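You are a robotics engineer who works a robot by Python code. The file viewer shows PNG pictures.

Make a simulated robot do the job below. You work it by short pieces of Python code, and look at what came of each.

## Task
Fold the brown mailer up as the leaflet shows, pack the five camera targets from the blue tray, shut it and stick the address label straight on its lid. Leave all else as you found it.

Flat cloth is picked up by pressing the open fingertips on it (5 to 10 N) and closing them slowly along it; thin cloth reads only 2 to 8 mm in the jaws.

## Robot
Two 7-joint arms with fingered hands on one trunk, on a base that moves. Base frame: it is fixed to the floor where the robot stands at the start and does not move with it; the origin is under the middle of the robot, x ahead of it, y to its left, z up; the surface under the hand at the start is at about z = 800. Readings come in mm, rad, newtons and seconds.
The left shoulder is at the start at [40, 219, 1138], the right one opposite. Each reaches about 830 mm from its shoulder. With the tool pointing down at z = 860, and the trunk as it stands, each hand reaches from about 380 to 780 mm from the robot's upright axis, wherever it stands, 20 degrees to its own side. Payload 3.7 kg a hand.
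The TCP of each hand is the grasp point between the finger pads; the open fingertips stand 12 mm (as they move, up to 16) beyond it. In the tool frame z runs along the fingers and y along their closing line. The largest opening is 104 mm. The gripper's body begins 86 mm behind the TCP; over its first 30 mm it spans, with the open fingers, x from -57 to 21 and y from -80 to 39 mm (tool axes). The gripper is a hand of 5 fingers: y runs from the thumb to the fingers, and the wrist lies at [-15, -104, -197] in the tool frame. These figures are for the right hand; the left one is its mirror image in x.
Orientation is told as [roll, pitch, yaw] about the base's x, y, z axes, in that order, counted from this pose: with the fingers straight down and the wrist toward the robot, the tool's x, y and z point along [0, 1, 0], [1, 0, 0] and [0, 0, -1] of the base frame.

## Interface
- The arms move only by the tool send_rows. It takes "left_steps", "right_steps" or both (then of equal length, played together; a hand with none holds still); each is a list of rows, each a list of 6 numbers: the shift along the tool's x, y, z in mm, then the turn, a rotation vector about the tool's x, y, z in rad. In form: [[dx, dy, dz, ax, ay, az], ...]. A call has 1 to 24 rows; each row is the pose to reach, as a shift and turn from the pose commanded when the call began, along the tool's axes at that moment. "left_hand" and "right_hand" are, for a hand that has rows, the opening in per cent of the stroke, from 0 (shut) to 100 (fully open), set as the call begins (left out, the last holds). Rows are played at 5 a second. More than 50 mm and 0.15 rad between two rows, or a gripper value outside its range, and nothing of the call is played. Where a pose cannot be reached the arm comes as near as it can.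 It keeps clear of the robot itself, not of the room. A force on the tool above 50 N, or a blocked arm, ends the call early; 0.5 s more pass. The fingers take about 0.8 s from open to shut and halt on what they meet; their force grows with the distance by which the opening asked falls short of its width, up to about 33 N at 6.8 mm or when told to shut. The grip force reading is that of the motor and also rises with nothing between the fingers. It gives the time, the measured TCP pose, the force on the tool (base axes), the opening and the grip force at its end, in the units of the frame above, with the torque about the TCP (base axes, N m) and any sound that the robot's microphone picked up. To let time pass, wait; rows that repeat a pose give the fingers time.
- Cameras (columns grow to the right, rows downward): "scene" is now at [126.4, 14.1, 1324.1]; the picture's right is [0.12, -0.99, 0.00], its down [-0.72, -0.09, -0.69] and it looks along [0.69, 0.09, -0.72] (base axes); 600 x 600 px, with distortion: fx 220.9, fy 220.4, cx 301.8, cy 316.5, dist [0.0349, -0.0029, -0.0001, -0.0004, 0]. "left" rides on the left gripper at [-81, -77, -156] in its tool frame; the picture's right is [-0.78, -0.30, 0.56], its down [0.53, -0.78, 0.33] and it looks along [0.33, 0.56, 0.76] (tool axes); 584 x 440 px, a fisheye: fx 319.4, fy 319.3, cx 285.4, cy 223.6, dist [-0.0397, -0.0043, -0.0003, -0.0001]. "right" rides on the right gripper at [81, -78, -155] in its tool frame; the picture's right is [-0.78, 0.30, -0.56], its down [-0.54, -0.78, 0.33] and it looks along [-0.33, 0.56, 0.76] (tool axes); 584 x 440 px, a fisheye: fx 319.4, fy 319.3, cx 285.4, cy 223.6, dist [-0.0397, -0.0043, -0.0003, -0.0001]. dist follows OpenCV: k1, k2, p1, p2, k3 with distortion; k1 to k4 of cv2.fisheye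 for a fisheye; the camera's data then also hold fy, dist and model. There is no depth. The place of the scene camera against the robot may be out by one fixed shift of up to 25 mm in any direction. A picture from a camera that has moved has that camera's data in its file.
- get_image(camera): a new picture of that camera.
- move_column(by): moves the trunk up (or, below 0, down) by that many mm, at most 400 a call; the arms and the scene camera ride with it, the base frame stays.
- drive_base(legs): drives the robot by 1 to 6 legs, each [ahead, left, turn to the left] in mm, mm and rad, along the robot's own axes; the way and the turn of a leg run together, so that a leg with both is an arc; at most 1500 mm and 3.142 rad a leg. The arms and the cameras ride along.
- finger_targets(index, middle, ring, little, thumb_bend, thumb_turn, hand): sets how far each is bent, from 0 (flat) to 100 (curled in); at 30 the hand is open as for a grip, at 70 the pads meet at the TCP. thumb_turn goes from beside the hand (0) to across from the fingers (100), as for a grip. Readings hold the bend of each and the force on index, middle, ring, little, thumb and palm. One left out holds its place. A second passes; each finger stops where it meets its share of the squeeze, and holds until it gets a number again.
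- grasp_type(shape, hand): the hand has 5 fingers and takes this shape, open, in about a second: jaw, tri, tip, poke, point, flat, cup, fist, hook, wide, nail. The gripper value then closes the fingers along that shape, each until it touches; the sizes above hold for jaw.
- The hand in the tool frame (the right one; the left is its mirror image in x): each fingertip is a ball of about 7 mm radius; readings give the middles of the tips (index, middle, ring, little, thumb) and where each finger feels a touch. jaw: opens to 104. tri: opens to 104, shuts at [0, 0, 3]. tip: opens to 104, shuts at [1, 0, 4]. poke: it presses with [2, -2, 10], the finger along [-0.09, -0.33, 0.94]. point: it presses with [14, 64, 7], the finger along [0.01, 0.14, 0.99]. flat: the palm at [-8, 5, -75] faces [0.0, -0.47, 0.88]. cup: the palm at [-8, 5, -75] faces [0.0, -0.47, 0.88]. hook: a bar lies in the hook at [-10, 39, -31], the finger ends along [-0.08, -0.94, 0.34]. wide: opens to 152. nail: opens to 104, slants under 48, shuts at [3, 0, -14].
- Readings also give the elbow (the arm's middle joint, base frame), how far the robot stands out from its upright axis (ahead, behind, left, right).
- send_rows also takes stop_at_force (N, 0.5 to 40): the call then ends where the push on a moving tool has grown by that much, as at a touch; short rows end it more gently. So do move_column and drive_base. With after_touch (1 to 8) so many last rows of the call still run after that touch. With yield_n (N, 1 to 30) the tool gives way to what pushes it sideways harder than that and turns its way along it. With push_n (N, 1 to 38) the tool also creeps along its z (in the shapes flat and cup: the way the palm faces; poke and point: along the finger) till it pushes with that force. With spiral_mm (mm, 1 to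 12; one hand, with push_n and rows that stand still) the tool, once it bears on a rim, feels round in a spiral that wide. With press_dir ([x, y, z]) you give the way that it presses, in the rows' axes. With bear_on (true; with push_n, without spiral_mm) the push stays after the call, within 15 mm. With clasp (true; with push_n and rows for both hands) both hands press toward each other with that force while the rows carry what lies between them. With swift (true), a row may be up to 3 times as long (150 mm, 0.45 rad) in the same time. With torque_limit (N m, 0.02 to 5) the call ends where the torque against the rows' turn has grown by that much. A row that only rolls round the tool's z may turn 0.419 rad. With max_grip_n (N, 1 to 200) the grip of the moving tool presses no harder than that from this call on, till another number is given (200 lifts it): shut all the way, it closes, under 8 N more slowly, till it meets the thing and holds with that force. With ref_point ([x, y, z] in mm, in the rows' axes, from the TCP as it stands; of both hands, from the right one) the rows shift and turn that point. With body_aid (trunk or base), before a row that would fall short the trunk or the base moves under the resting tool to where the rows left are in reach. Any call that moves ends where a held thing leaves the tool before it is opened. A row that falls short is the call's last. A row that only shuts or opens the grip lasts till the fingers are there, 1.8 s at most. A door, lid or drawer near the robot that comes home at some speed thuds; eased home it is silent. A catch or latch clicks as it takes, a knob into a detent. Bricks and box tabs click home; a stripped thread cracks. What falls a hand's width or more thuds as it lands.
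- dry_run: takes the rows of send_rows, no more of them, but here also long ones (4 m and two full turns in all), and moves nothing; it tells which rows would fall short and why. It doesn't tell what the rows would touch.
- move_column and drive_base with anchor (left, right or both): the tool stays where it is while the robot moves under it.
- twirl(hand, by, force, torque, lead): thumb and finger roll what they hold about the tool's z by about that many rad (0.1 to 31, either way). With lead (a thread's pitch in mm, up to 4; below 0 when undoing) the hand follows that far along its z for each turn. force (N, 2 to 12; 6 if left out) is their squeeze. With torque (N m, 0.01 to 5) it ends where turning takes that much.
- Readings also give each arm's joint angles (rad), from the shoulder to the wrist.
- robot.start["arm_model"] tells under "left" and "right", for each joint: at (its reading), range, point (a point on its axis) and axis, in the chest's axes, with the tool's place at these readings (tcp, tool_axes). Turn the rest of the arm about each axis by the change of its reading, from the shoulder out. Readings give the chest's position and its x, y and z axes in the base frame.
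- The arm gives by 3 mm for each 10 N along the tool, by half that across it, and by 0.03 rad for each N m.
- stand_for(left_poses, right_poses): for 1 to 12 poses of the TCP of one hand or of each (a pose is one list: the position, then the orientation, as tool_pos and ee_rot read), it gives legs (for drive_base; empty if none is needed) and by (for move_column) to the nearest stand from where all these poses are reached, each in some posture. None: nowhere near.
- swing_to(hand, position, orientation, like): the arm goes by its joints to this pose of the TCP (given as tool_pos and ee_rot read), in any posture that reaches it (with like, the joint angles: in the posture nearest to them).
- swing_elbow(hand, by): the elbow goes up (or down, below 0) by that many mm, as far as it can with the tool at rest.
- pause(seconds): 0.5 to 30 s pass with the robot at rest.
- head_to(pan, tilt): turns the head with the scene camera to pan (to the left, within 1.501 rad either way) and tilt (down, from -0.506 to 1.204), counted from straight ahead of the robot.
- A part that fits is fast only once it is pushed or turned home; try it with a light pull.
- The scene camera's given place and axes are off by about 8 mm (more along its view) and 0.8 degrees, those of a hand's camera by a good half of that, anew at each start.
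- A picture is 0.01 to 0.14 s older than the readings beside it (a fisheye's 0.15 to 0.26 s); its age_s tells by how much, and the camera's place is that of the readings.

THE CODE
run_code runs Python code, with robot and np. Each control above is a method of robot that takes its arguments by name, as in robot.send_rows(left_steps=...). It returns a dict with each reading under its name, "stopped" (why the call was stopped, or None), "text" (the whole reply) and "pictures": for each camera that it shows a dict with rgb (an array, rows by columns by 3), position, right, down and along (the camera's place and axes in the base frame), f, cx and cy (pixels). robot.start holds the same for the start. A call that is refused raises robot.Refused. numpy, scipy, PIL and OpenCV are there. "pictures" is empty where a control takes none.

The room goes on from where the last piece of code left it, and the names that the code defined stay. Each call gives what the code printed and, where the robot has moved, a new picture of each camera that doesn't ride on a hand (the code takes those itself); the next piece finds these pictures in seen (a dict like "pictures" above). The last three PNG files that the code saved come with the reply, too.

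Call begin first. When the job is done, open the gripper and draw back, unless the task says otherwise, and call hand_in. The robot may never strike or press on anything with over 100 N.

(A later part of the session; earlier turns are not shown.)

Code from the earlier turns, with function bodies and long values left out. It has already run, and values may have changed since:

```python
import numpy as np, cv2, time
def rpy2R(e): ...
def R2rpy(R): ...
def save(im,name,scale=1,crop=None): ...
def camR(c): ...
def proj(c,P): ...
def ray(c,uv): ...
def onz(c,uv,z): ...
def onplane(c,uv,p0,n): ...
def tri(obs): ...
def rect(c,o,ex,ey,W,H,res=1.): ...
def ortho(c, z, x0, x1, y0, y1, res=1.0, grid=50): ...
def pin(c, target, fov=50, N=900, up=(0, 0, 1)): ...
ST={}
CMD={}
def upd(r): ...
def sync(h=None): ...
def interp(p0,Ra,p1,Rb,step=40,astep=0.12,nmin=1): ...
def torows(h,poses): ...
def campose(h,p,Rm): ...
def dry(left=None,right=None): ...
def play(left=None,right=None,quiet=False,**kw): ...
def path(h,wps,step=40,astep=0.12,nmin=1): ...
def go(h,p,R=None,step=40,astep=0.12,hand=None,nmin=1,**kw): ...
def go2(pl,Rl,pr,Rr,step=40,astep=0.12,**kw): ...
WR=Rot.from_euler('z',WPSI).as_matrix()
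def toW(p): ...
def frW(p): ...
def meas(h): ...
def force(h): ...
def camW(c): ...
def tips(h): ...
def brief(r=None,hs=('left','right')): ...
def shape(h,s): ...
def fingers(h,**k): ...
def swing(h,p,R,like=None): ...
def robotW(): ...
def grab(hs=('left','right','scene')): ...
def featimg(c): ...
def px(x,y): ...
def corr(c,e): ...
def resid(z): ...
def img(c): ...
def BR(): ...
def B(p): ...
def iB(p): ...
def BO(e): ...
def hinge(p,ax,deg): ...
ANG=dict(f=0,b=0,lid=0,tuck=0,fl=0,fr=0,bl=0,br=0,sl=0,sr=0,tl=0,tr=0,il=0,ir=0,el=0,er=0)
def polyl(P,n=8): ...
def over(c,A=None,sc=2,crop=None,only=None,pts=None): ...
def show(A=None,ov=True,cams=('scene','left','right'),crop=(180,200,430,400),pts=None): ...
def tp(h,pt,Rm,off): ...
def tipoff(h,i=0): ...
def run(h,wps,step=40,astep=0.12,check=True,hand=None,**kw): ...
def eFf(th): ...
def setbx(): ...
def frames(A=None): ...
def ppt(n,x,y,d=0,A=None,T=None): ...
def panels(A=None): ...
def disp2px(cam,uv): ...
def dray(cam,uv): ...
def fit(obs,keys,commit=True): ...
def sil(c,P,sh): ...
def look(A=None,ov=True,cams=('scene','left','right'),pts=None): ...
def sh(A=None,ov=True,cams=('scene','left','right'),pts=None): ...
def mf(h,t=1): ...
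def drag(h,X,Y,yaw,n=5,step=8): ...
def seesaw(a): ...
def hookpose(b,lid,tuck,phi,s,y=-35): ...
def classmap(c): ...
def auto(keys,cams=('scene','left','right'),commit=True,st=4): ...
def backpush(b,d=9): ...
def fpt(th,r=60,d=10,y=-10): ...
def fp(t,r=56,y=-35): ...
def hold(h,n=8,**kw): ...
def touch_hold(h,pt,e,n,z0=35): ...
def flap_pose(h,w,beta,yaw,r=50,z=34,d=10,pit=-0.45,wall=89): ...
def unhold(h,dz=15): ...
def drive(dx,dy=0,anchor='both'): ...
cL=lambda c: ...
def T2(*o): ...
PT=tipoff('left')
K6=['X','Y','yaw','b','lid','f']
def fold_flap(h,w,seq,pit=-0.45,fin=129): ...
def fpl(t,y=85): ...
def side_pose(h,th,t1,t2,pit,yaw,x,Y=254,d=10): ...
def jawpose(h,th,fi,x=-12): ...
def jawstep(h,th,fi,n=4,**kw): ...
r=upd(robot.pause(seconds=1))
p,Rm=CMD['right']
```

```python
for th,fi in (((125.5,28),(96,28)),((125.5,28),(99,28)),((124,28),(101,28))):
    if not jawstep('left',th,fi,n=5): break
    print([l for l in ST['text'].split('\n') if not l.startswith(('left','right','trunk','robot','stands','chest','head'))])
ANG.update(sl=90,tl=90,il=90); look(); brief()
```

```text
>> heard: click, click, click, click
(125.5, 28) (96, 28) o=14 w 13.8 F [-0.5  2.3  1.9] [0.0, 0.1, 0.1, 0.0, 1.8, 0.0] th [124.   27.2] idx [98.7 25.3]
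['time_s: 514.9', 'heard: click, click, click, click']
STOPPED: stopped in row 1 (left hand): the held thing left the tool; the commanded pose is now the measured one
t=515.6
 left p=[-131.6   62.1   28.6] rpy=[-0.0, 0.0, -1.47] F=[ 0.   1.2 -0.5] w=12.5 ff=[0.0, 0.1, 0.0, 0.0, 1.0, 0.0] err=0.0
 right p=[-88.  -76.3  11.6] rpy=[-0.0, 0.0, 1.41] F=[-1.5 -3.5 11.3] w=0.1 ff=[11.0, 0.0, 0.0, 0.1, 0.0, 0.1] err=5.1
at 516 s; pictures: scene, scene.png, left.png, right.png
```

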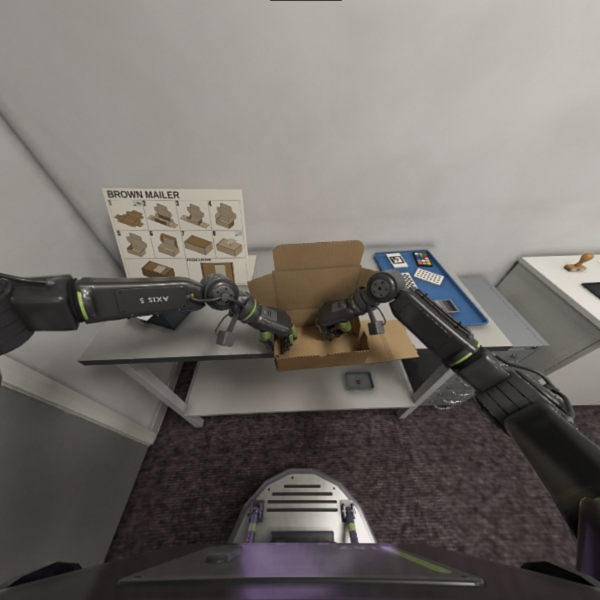

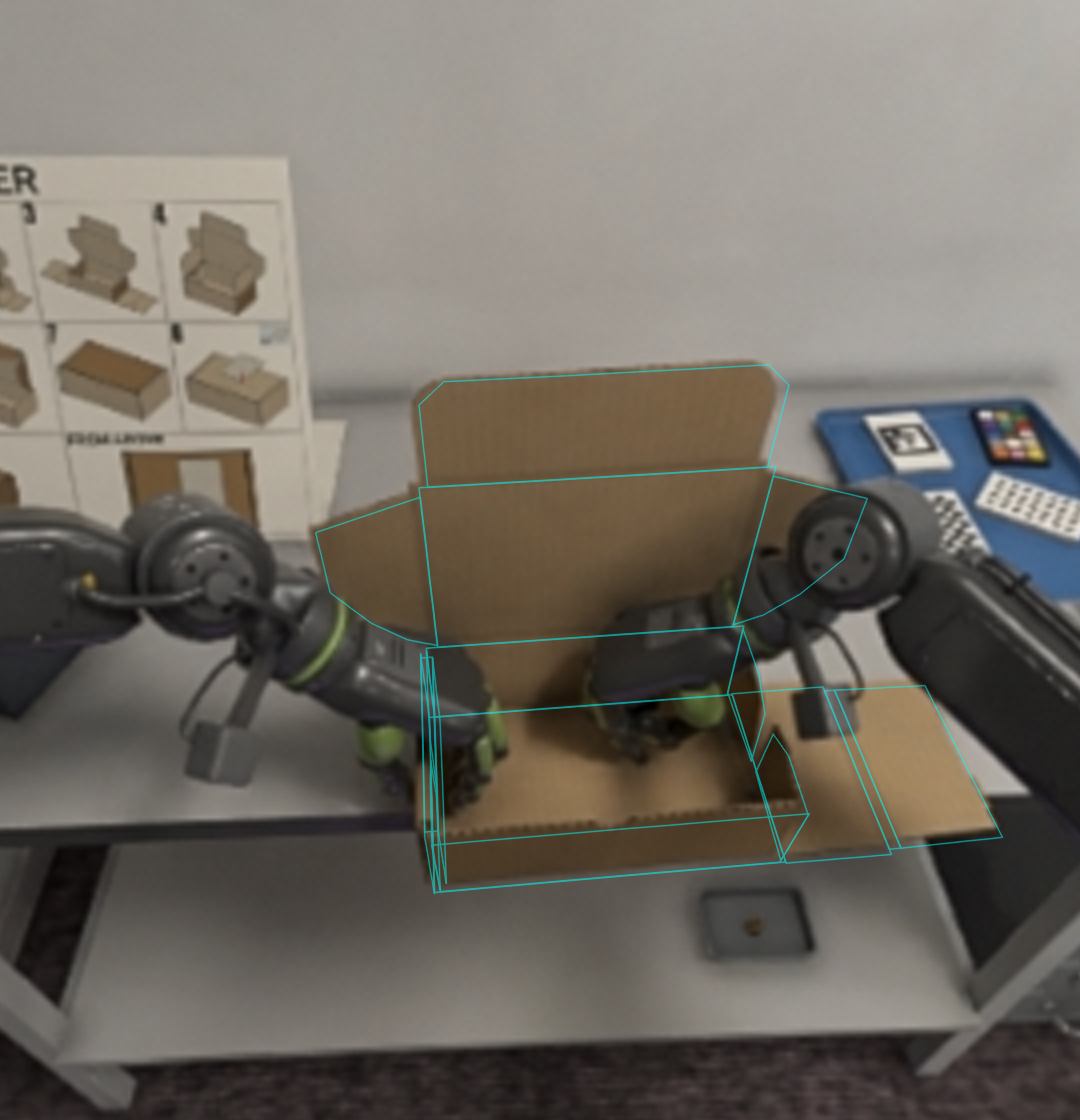

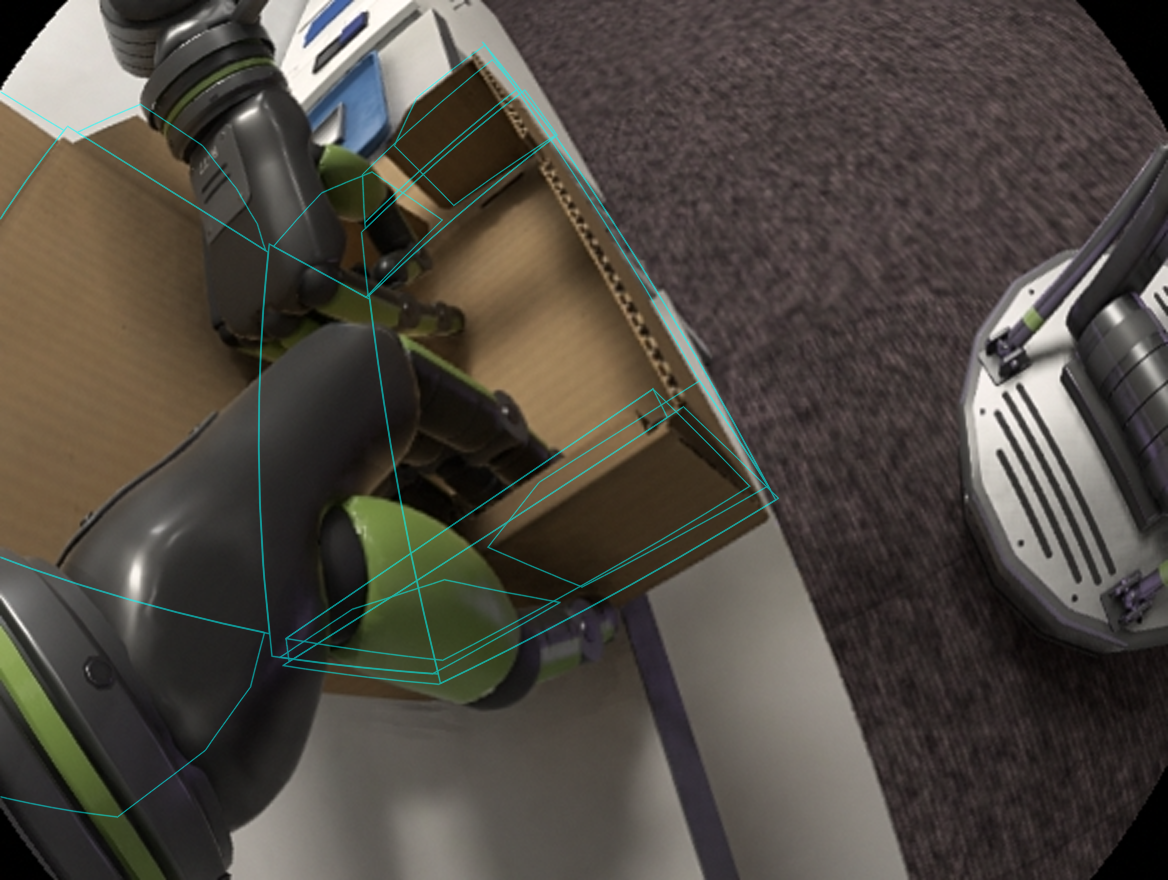

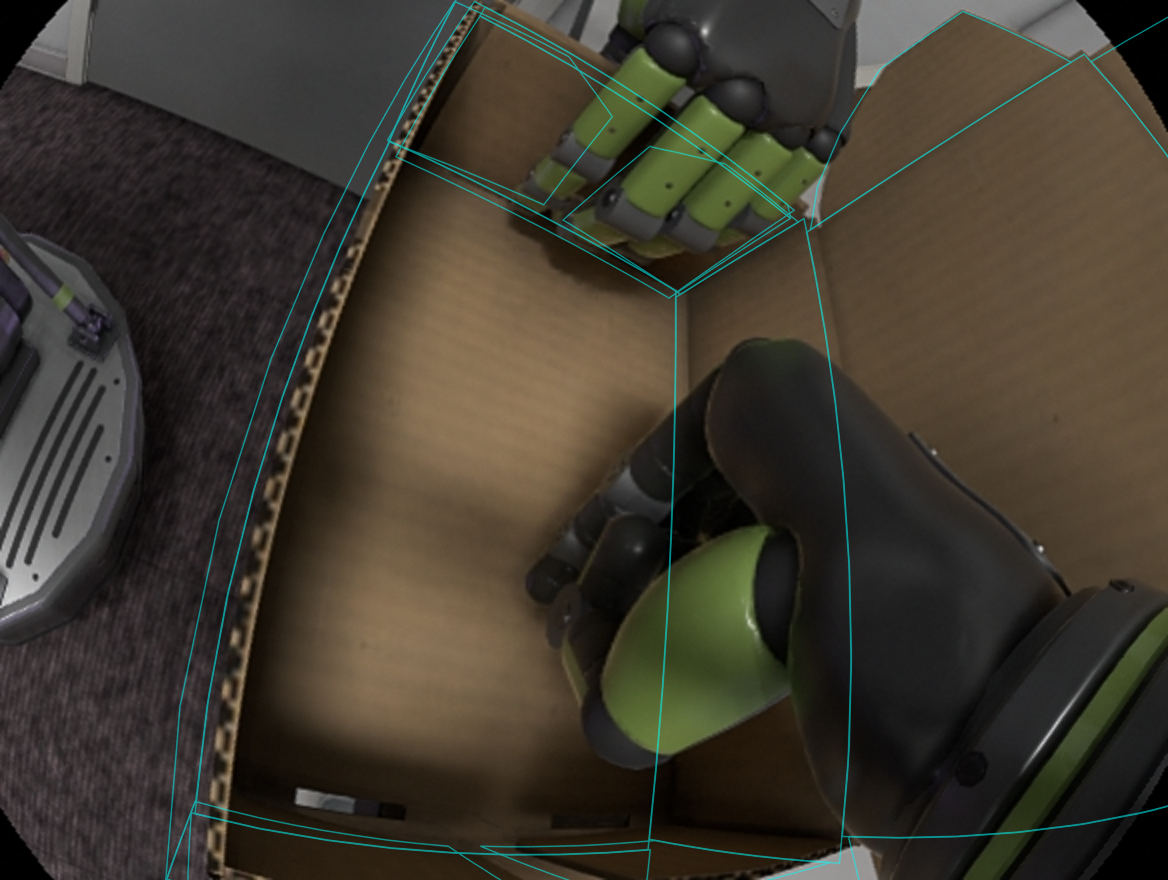

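```python
import os
sync('left'); p,Rm=CMD['left']
play(left=[CMD['left']]*4,left_hand=30)
go('left',p+[0,0,90],step=15,stop_at_force=8)
look(); ANG['f']=88; auto(K6); sh()
```

```text
t=517.9
 left p=[-131.5   61.4   30.3] rpy=[-0.0, 0.0, -1.47] F=[-0.5  0.3 -0.1] w=32.1 ff=[0.0, 0.1, 0.0, 0.1, 0.0, 0.1] err=1.8
t=522.0
 left p=[-133.6   61.4  118.7] rpy=[-0.0, 0.0, -1.47] F=[ 0.4  0.6 -0.4] w=32.1 ff=[0.0, 0.0, 0.1, 0.1, 0.1, 0.1] err=2.1
{'X': -106.0, 'Y': -45.5, 'yaw': 5.9, 'b': 86.3, 'lid': 4.9, 'f': 85.1} loss 42827 -> 41069
at 522 s; pictures: scene, scene.png, left.png, right.png
```

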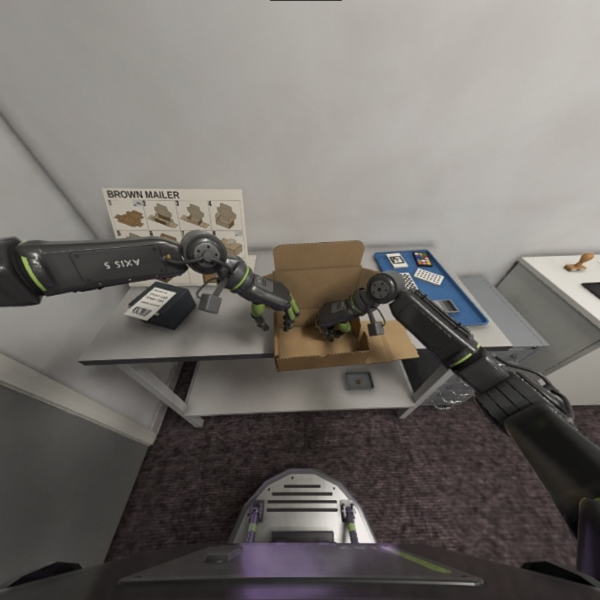

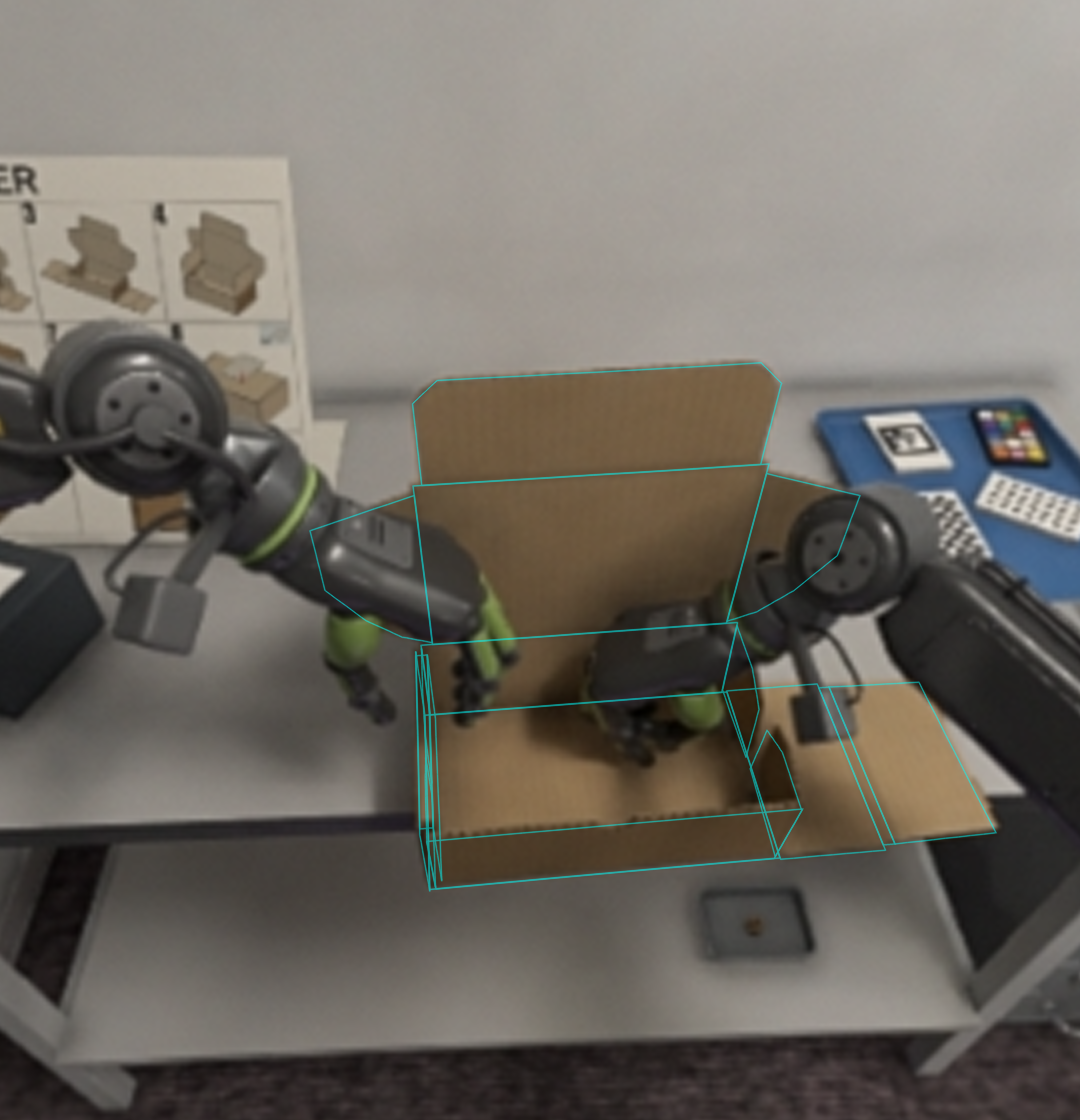

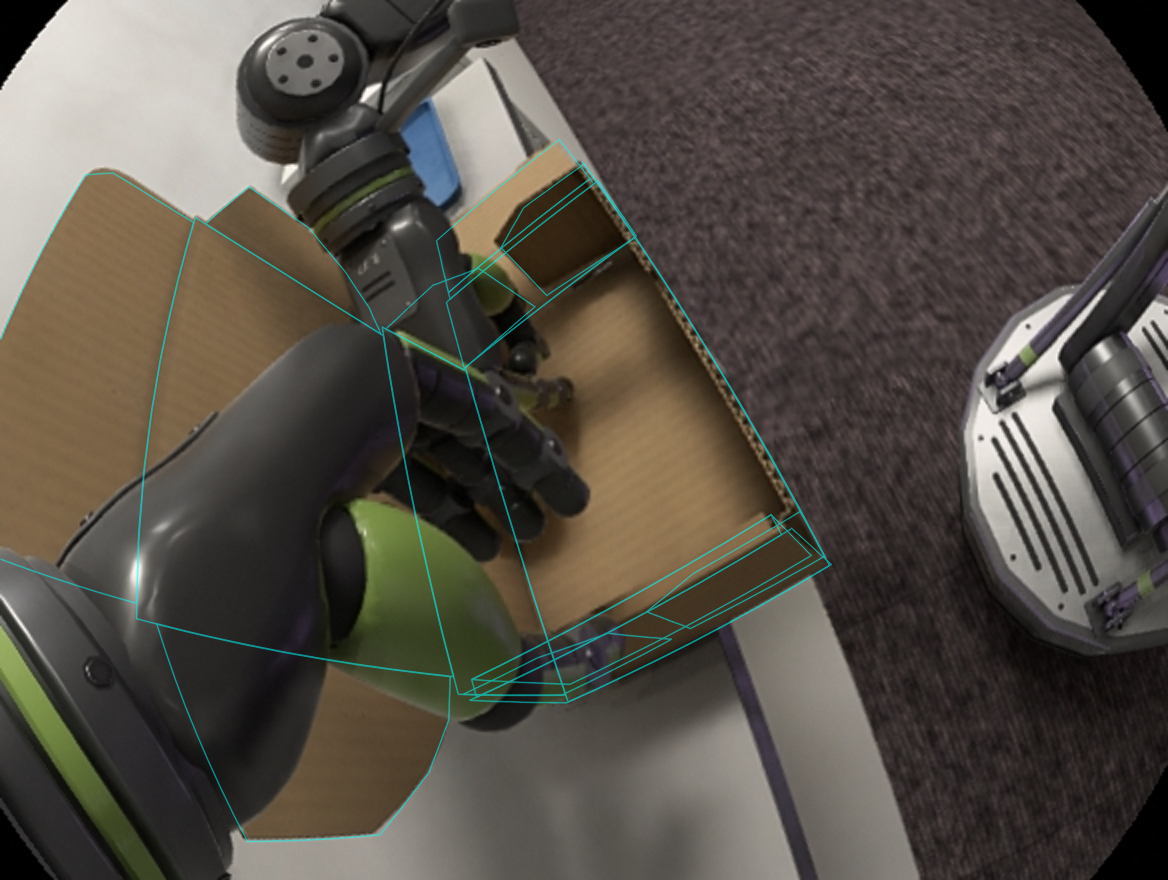

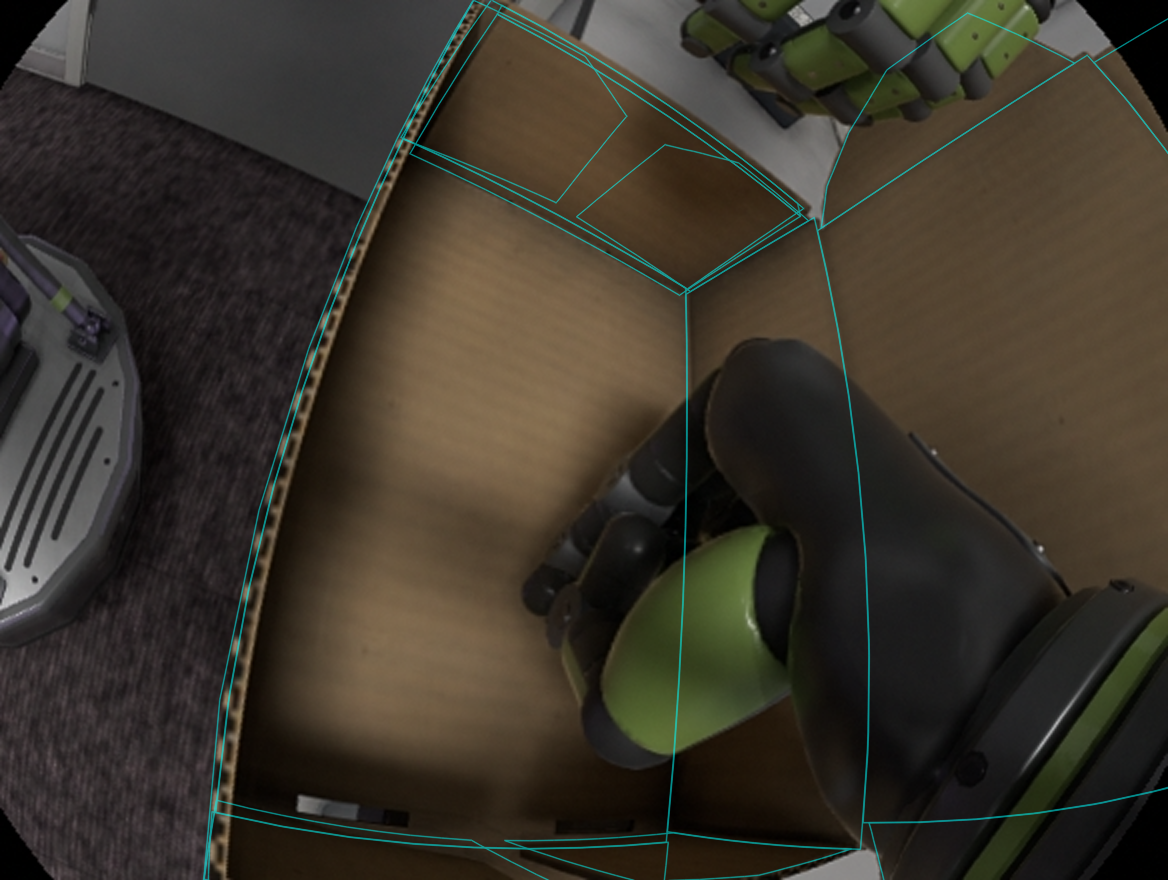

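```python
sync()
go('left',B([-25,170,150]),BO([0,0,-1.4]),quiet=True)
print(iB(CMD['right'][0]), R2rpy(BR().T@CMD['right'][1]))
unhold('right',12)
run('right',[(B([-5,-38,60]),None),(B([-25,-42,115]),None),(B([-25,-50,160]),None)],step=15,stop_at_force=6)
look(); auto(K6); sh()
```

```text
[ 14.7 -32.7  10. ] [-0.  -0.   1.3]
t=530.0
 right p=[-125.9  -96.1  156.3] rpy=[-0.0, -0.0, 1.41] F=[0.6 0.  0.1] w=0.1 ff=[0.1, 0.0, 0.0, 0.2, 0.0, 0.1] err=4.1
{'X': -104.0, 'Y': -44.0, 'yaw': 5.9, 'b': 86.0, 'lid': 5.8, 'f': 81.9} loss 42193 -> 41565
at 530 s; pictures: scene, scene.png, left.png, right.png
```

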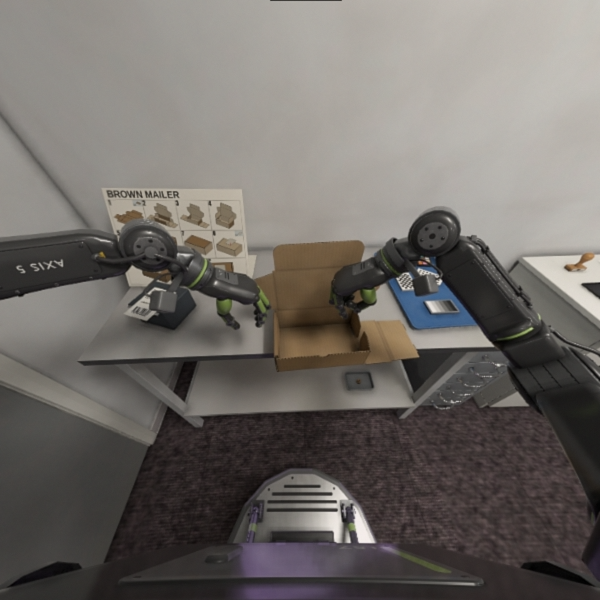

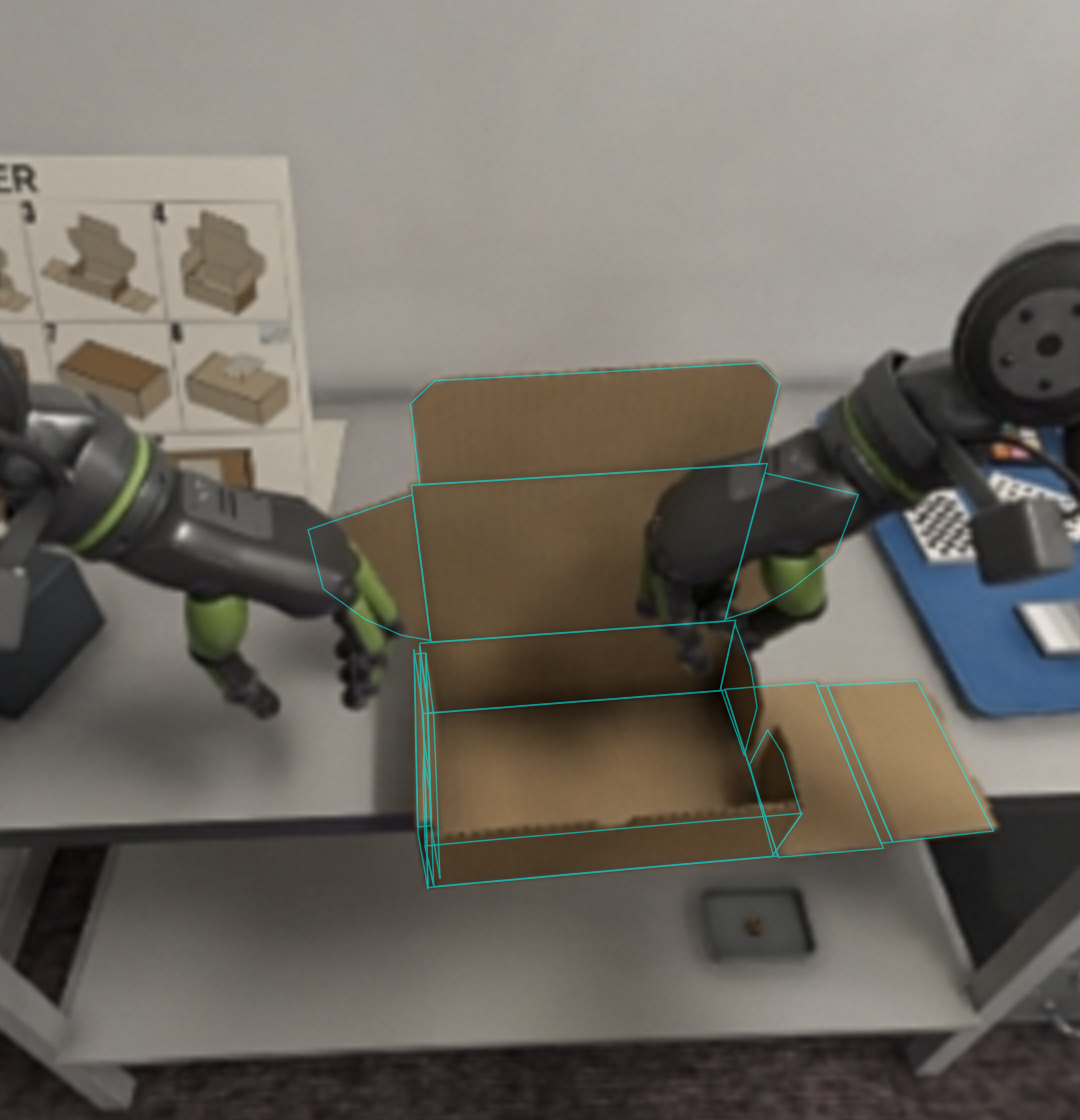

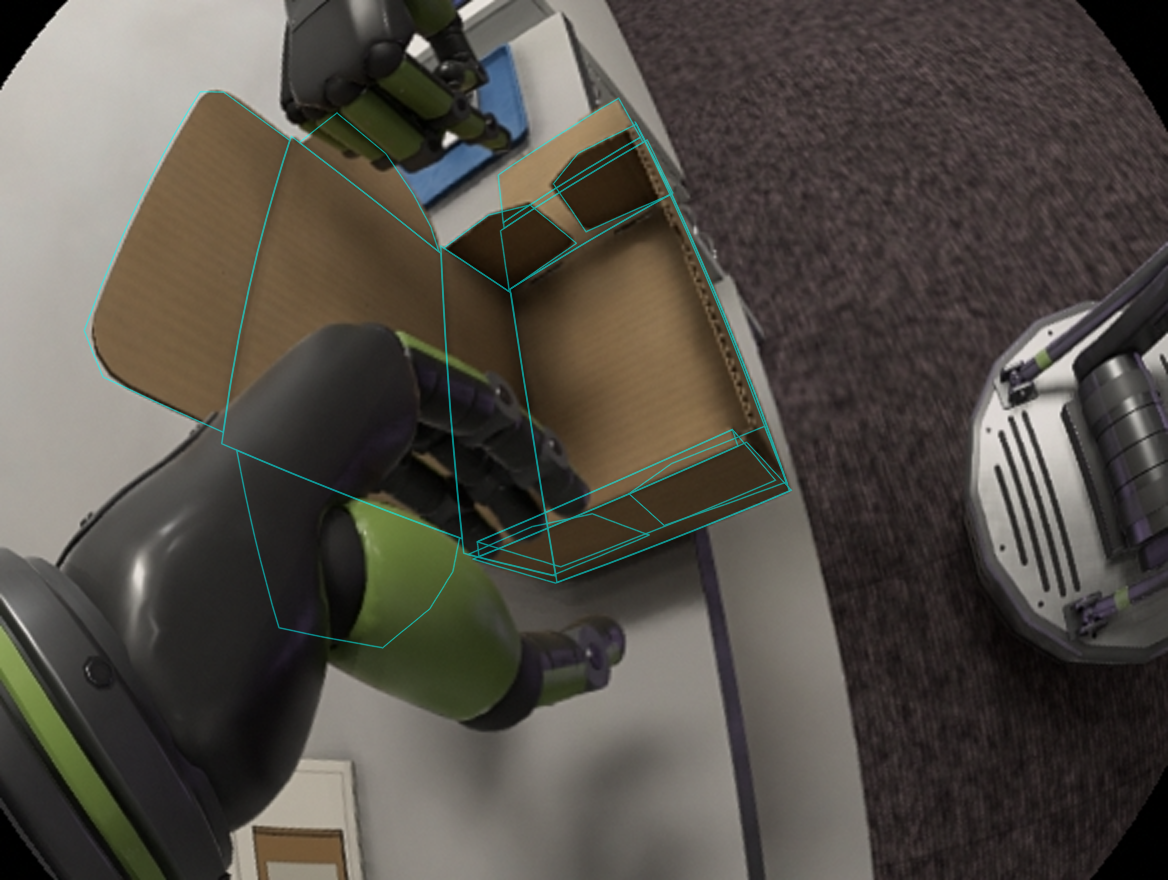

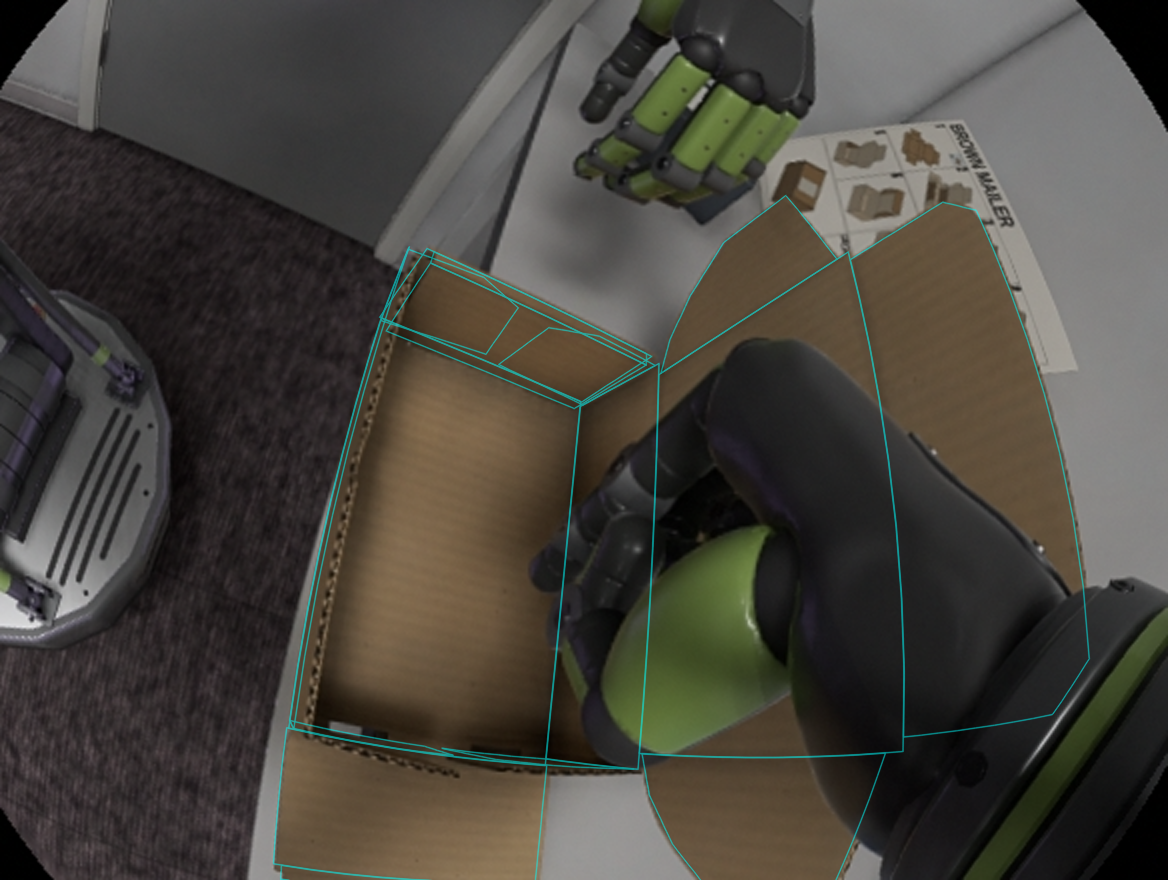

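```python
ANG.update(f=89,X=-105,Y=-44.5,b=86.5,lid=5); setbx()
run('right',[(B([-60,-200,160]),BO([0,0,1.2]))],quiet=True)
shape('left','poke'); sync('left')
run('left',[(B([-25,50,150]),BO([0,0,-1.3])),(B([-25,42,115]),None)],step=25,stop_at_force=6,quiet=True)
run('left',[(B([-5,40,65]),None),(B([8,38,35]),None)],step=15,stop_at_force=6)
shape('right','point'); sync('right')
look()
```

```text
t=544.4
 left p=[-99.   -5.1  33.5] rpy=[0.0, 0.01, -1.19] F=[ 0.3 -0.1  0.8] w=0.0 ff=[0.1, 0.0, 0.0, 0.0, 0.0, 0.0] err=2.6
at 546 s; pictures: scene, scene.png, left.png, right.png
```

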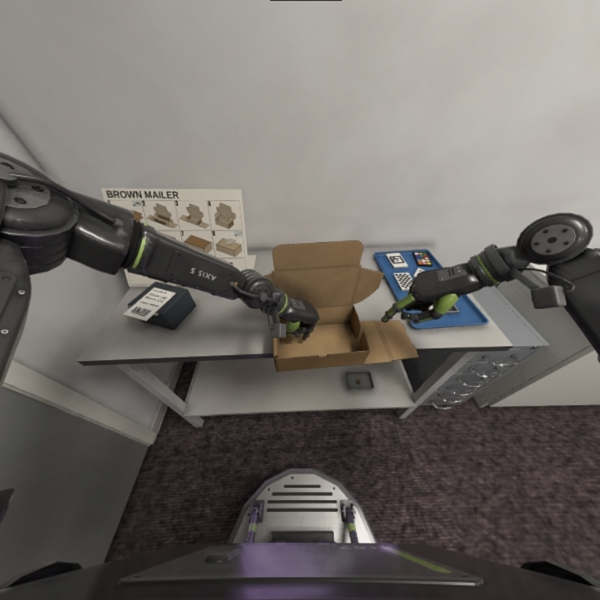

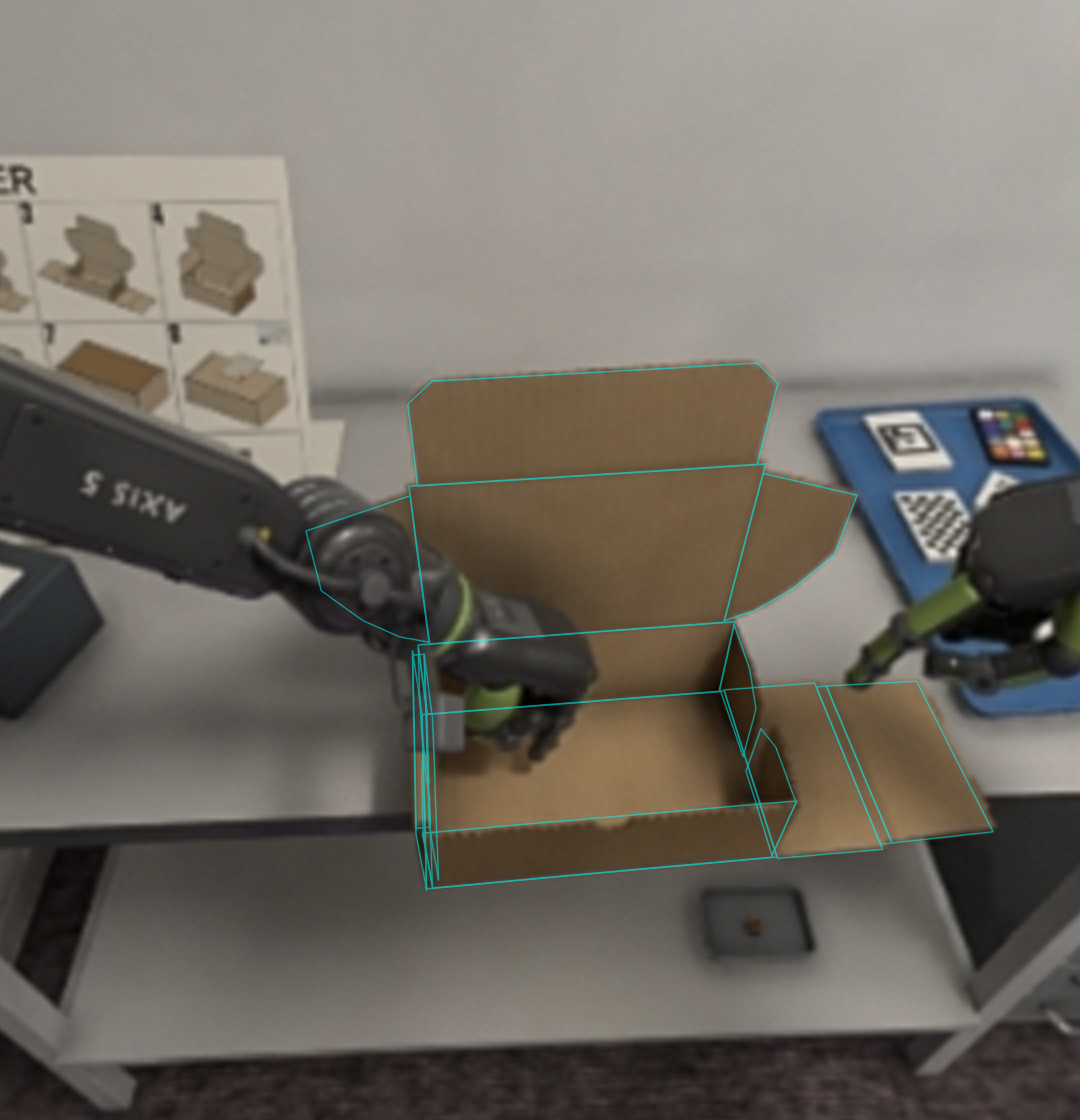

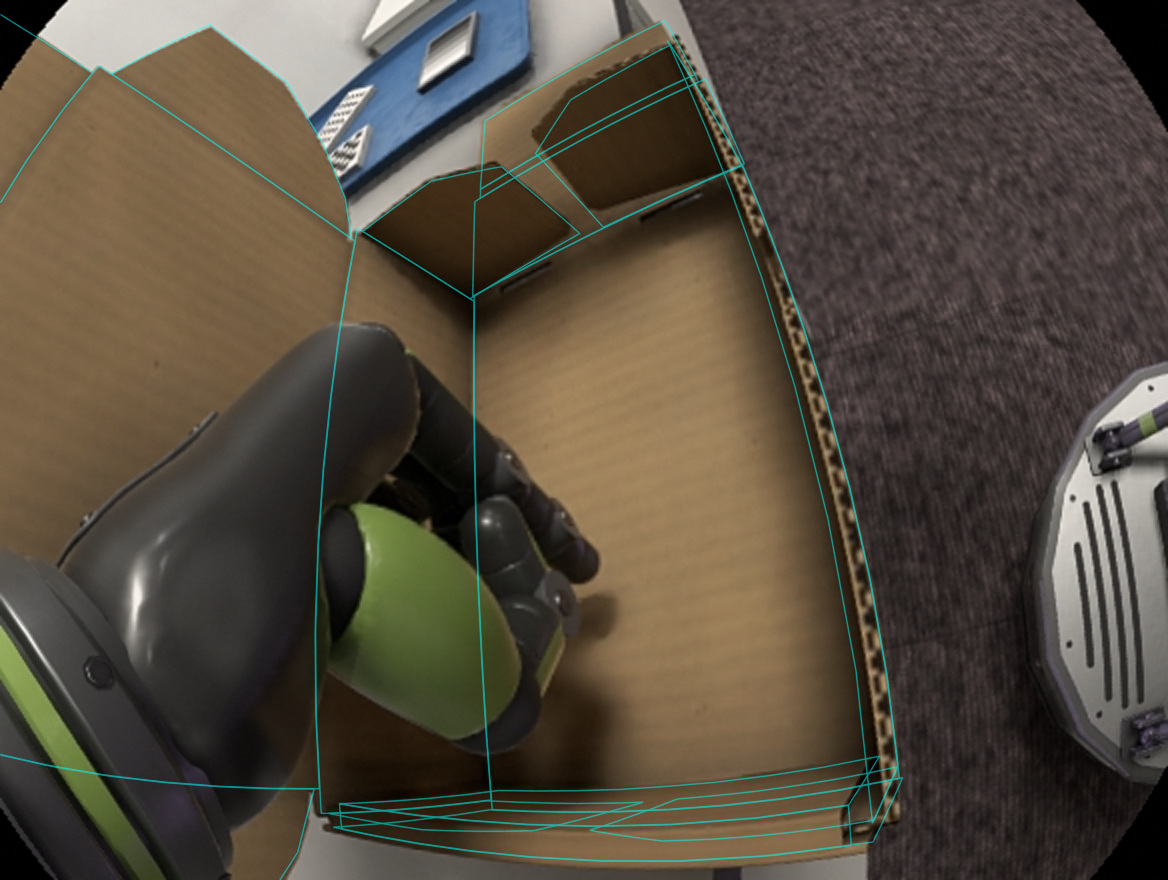

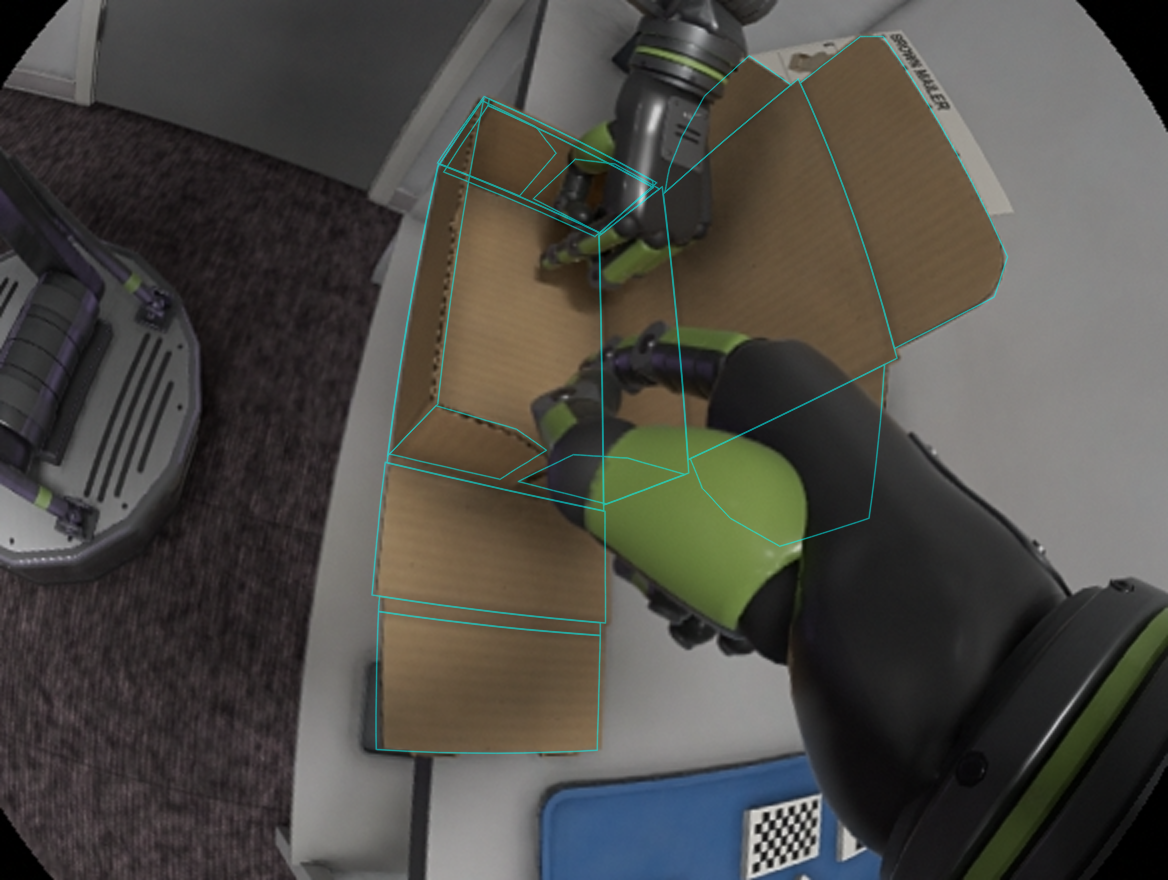

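```python
touch_hold('left',(8,38),[0,0,-1.3],12)
def frp(a,d=-9): return tp('right',ppt('fr',-112,-165,d,{'fr':a}),BO([0,-0.45,1.35]),PT)
q=frp(80,-35)
run('right',[(q[0]+[0,0,60],q[1]),q],step=25,stop_at_force=5,quiet=True)
run('right',[frp(80),frp(90),frp(100)],step=5,stop_at_force=6)
print(iB(tips('right')[0]))
run('right',[frp(85,-35)],step=10,quiet=True)
look()
```

```text
STOPPED: stopped in row 6 (left hand): the force on the tool changed by as much as was asked; the commanded pose now lies on the row's line, as far along as the tool got
t=550.2
 left p=[-100.6   -7.7   13.7] rpy=[0.01, -0.01, -1.19] F=[ 0.1  0.4 12.4] w=0.0 ff=[12.6, 0.0, 0.0, 0.0, 0.0, 0.1] err=0.0
t=559.6
 right p=[-105.8 -216.1   16.4] rpy=[-0.0, -0.45, 1.46] F=[-0.2 -0.9  0.3] w=96.3 ff=[0.3, 0.0, 0.1, 0.0, 0.0, 0.0] err=1.1
[ -20.4 -113.3   44.1]
at 561 s; pictures: scene, scene.png, left.png, right.png
```

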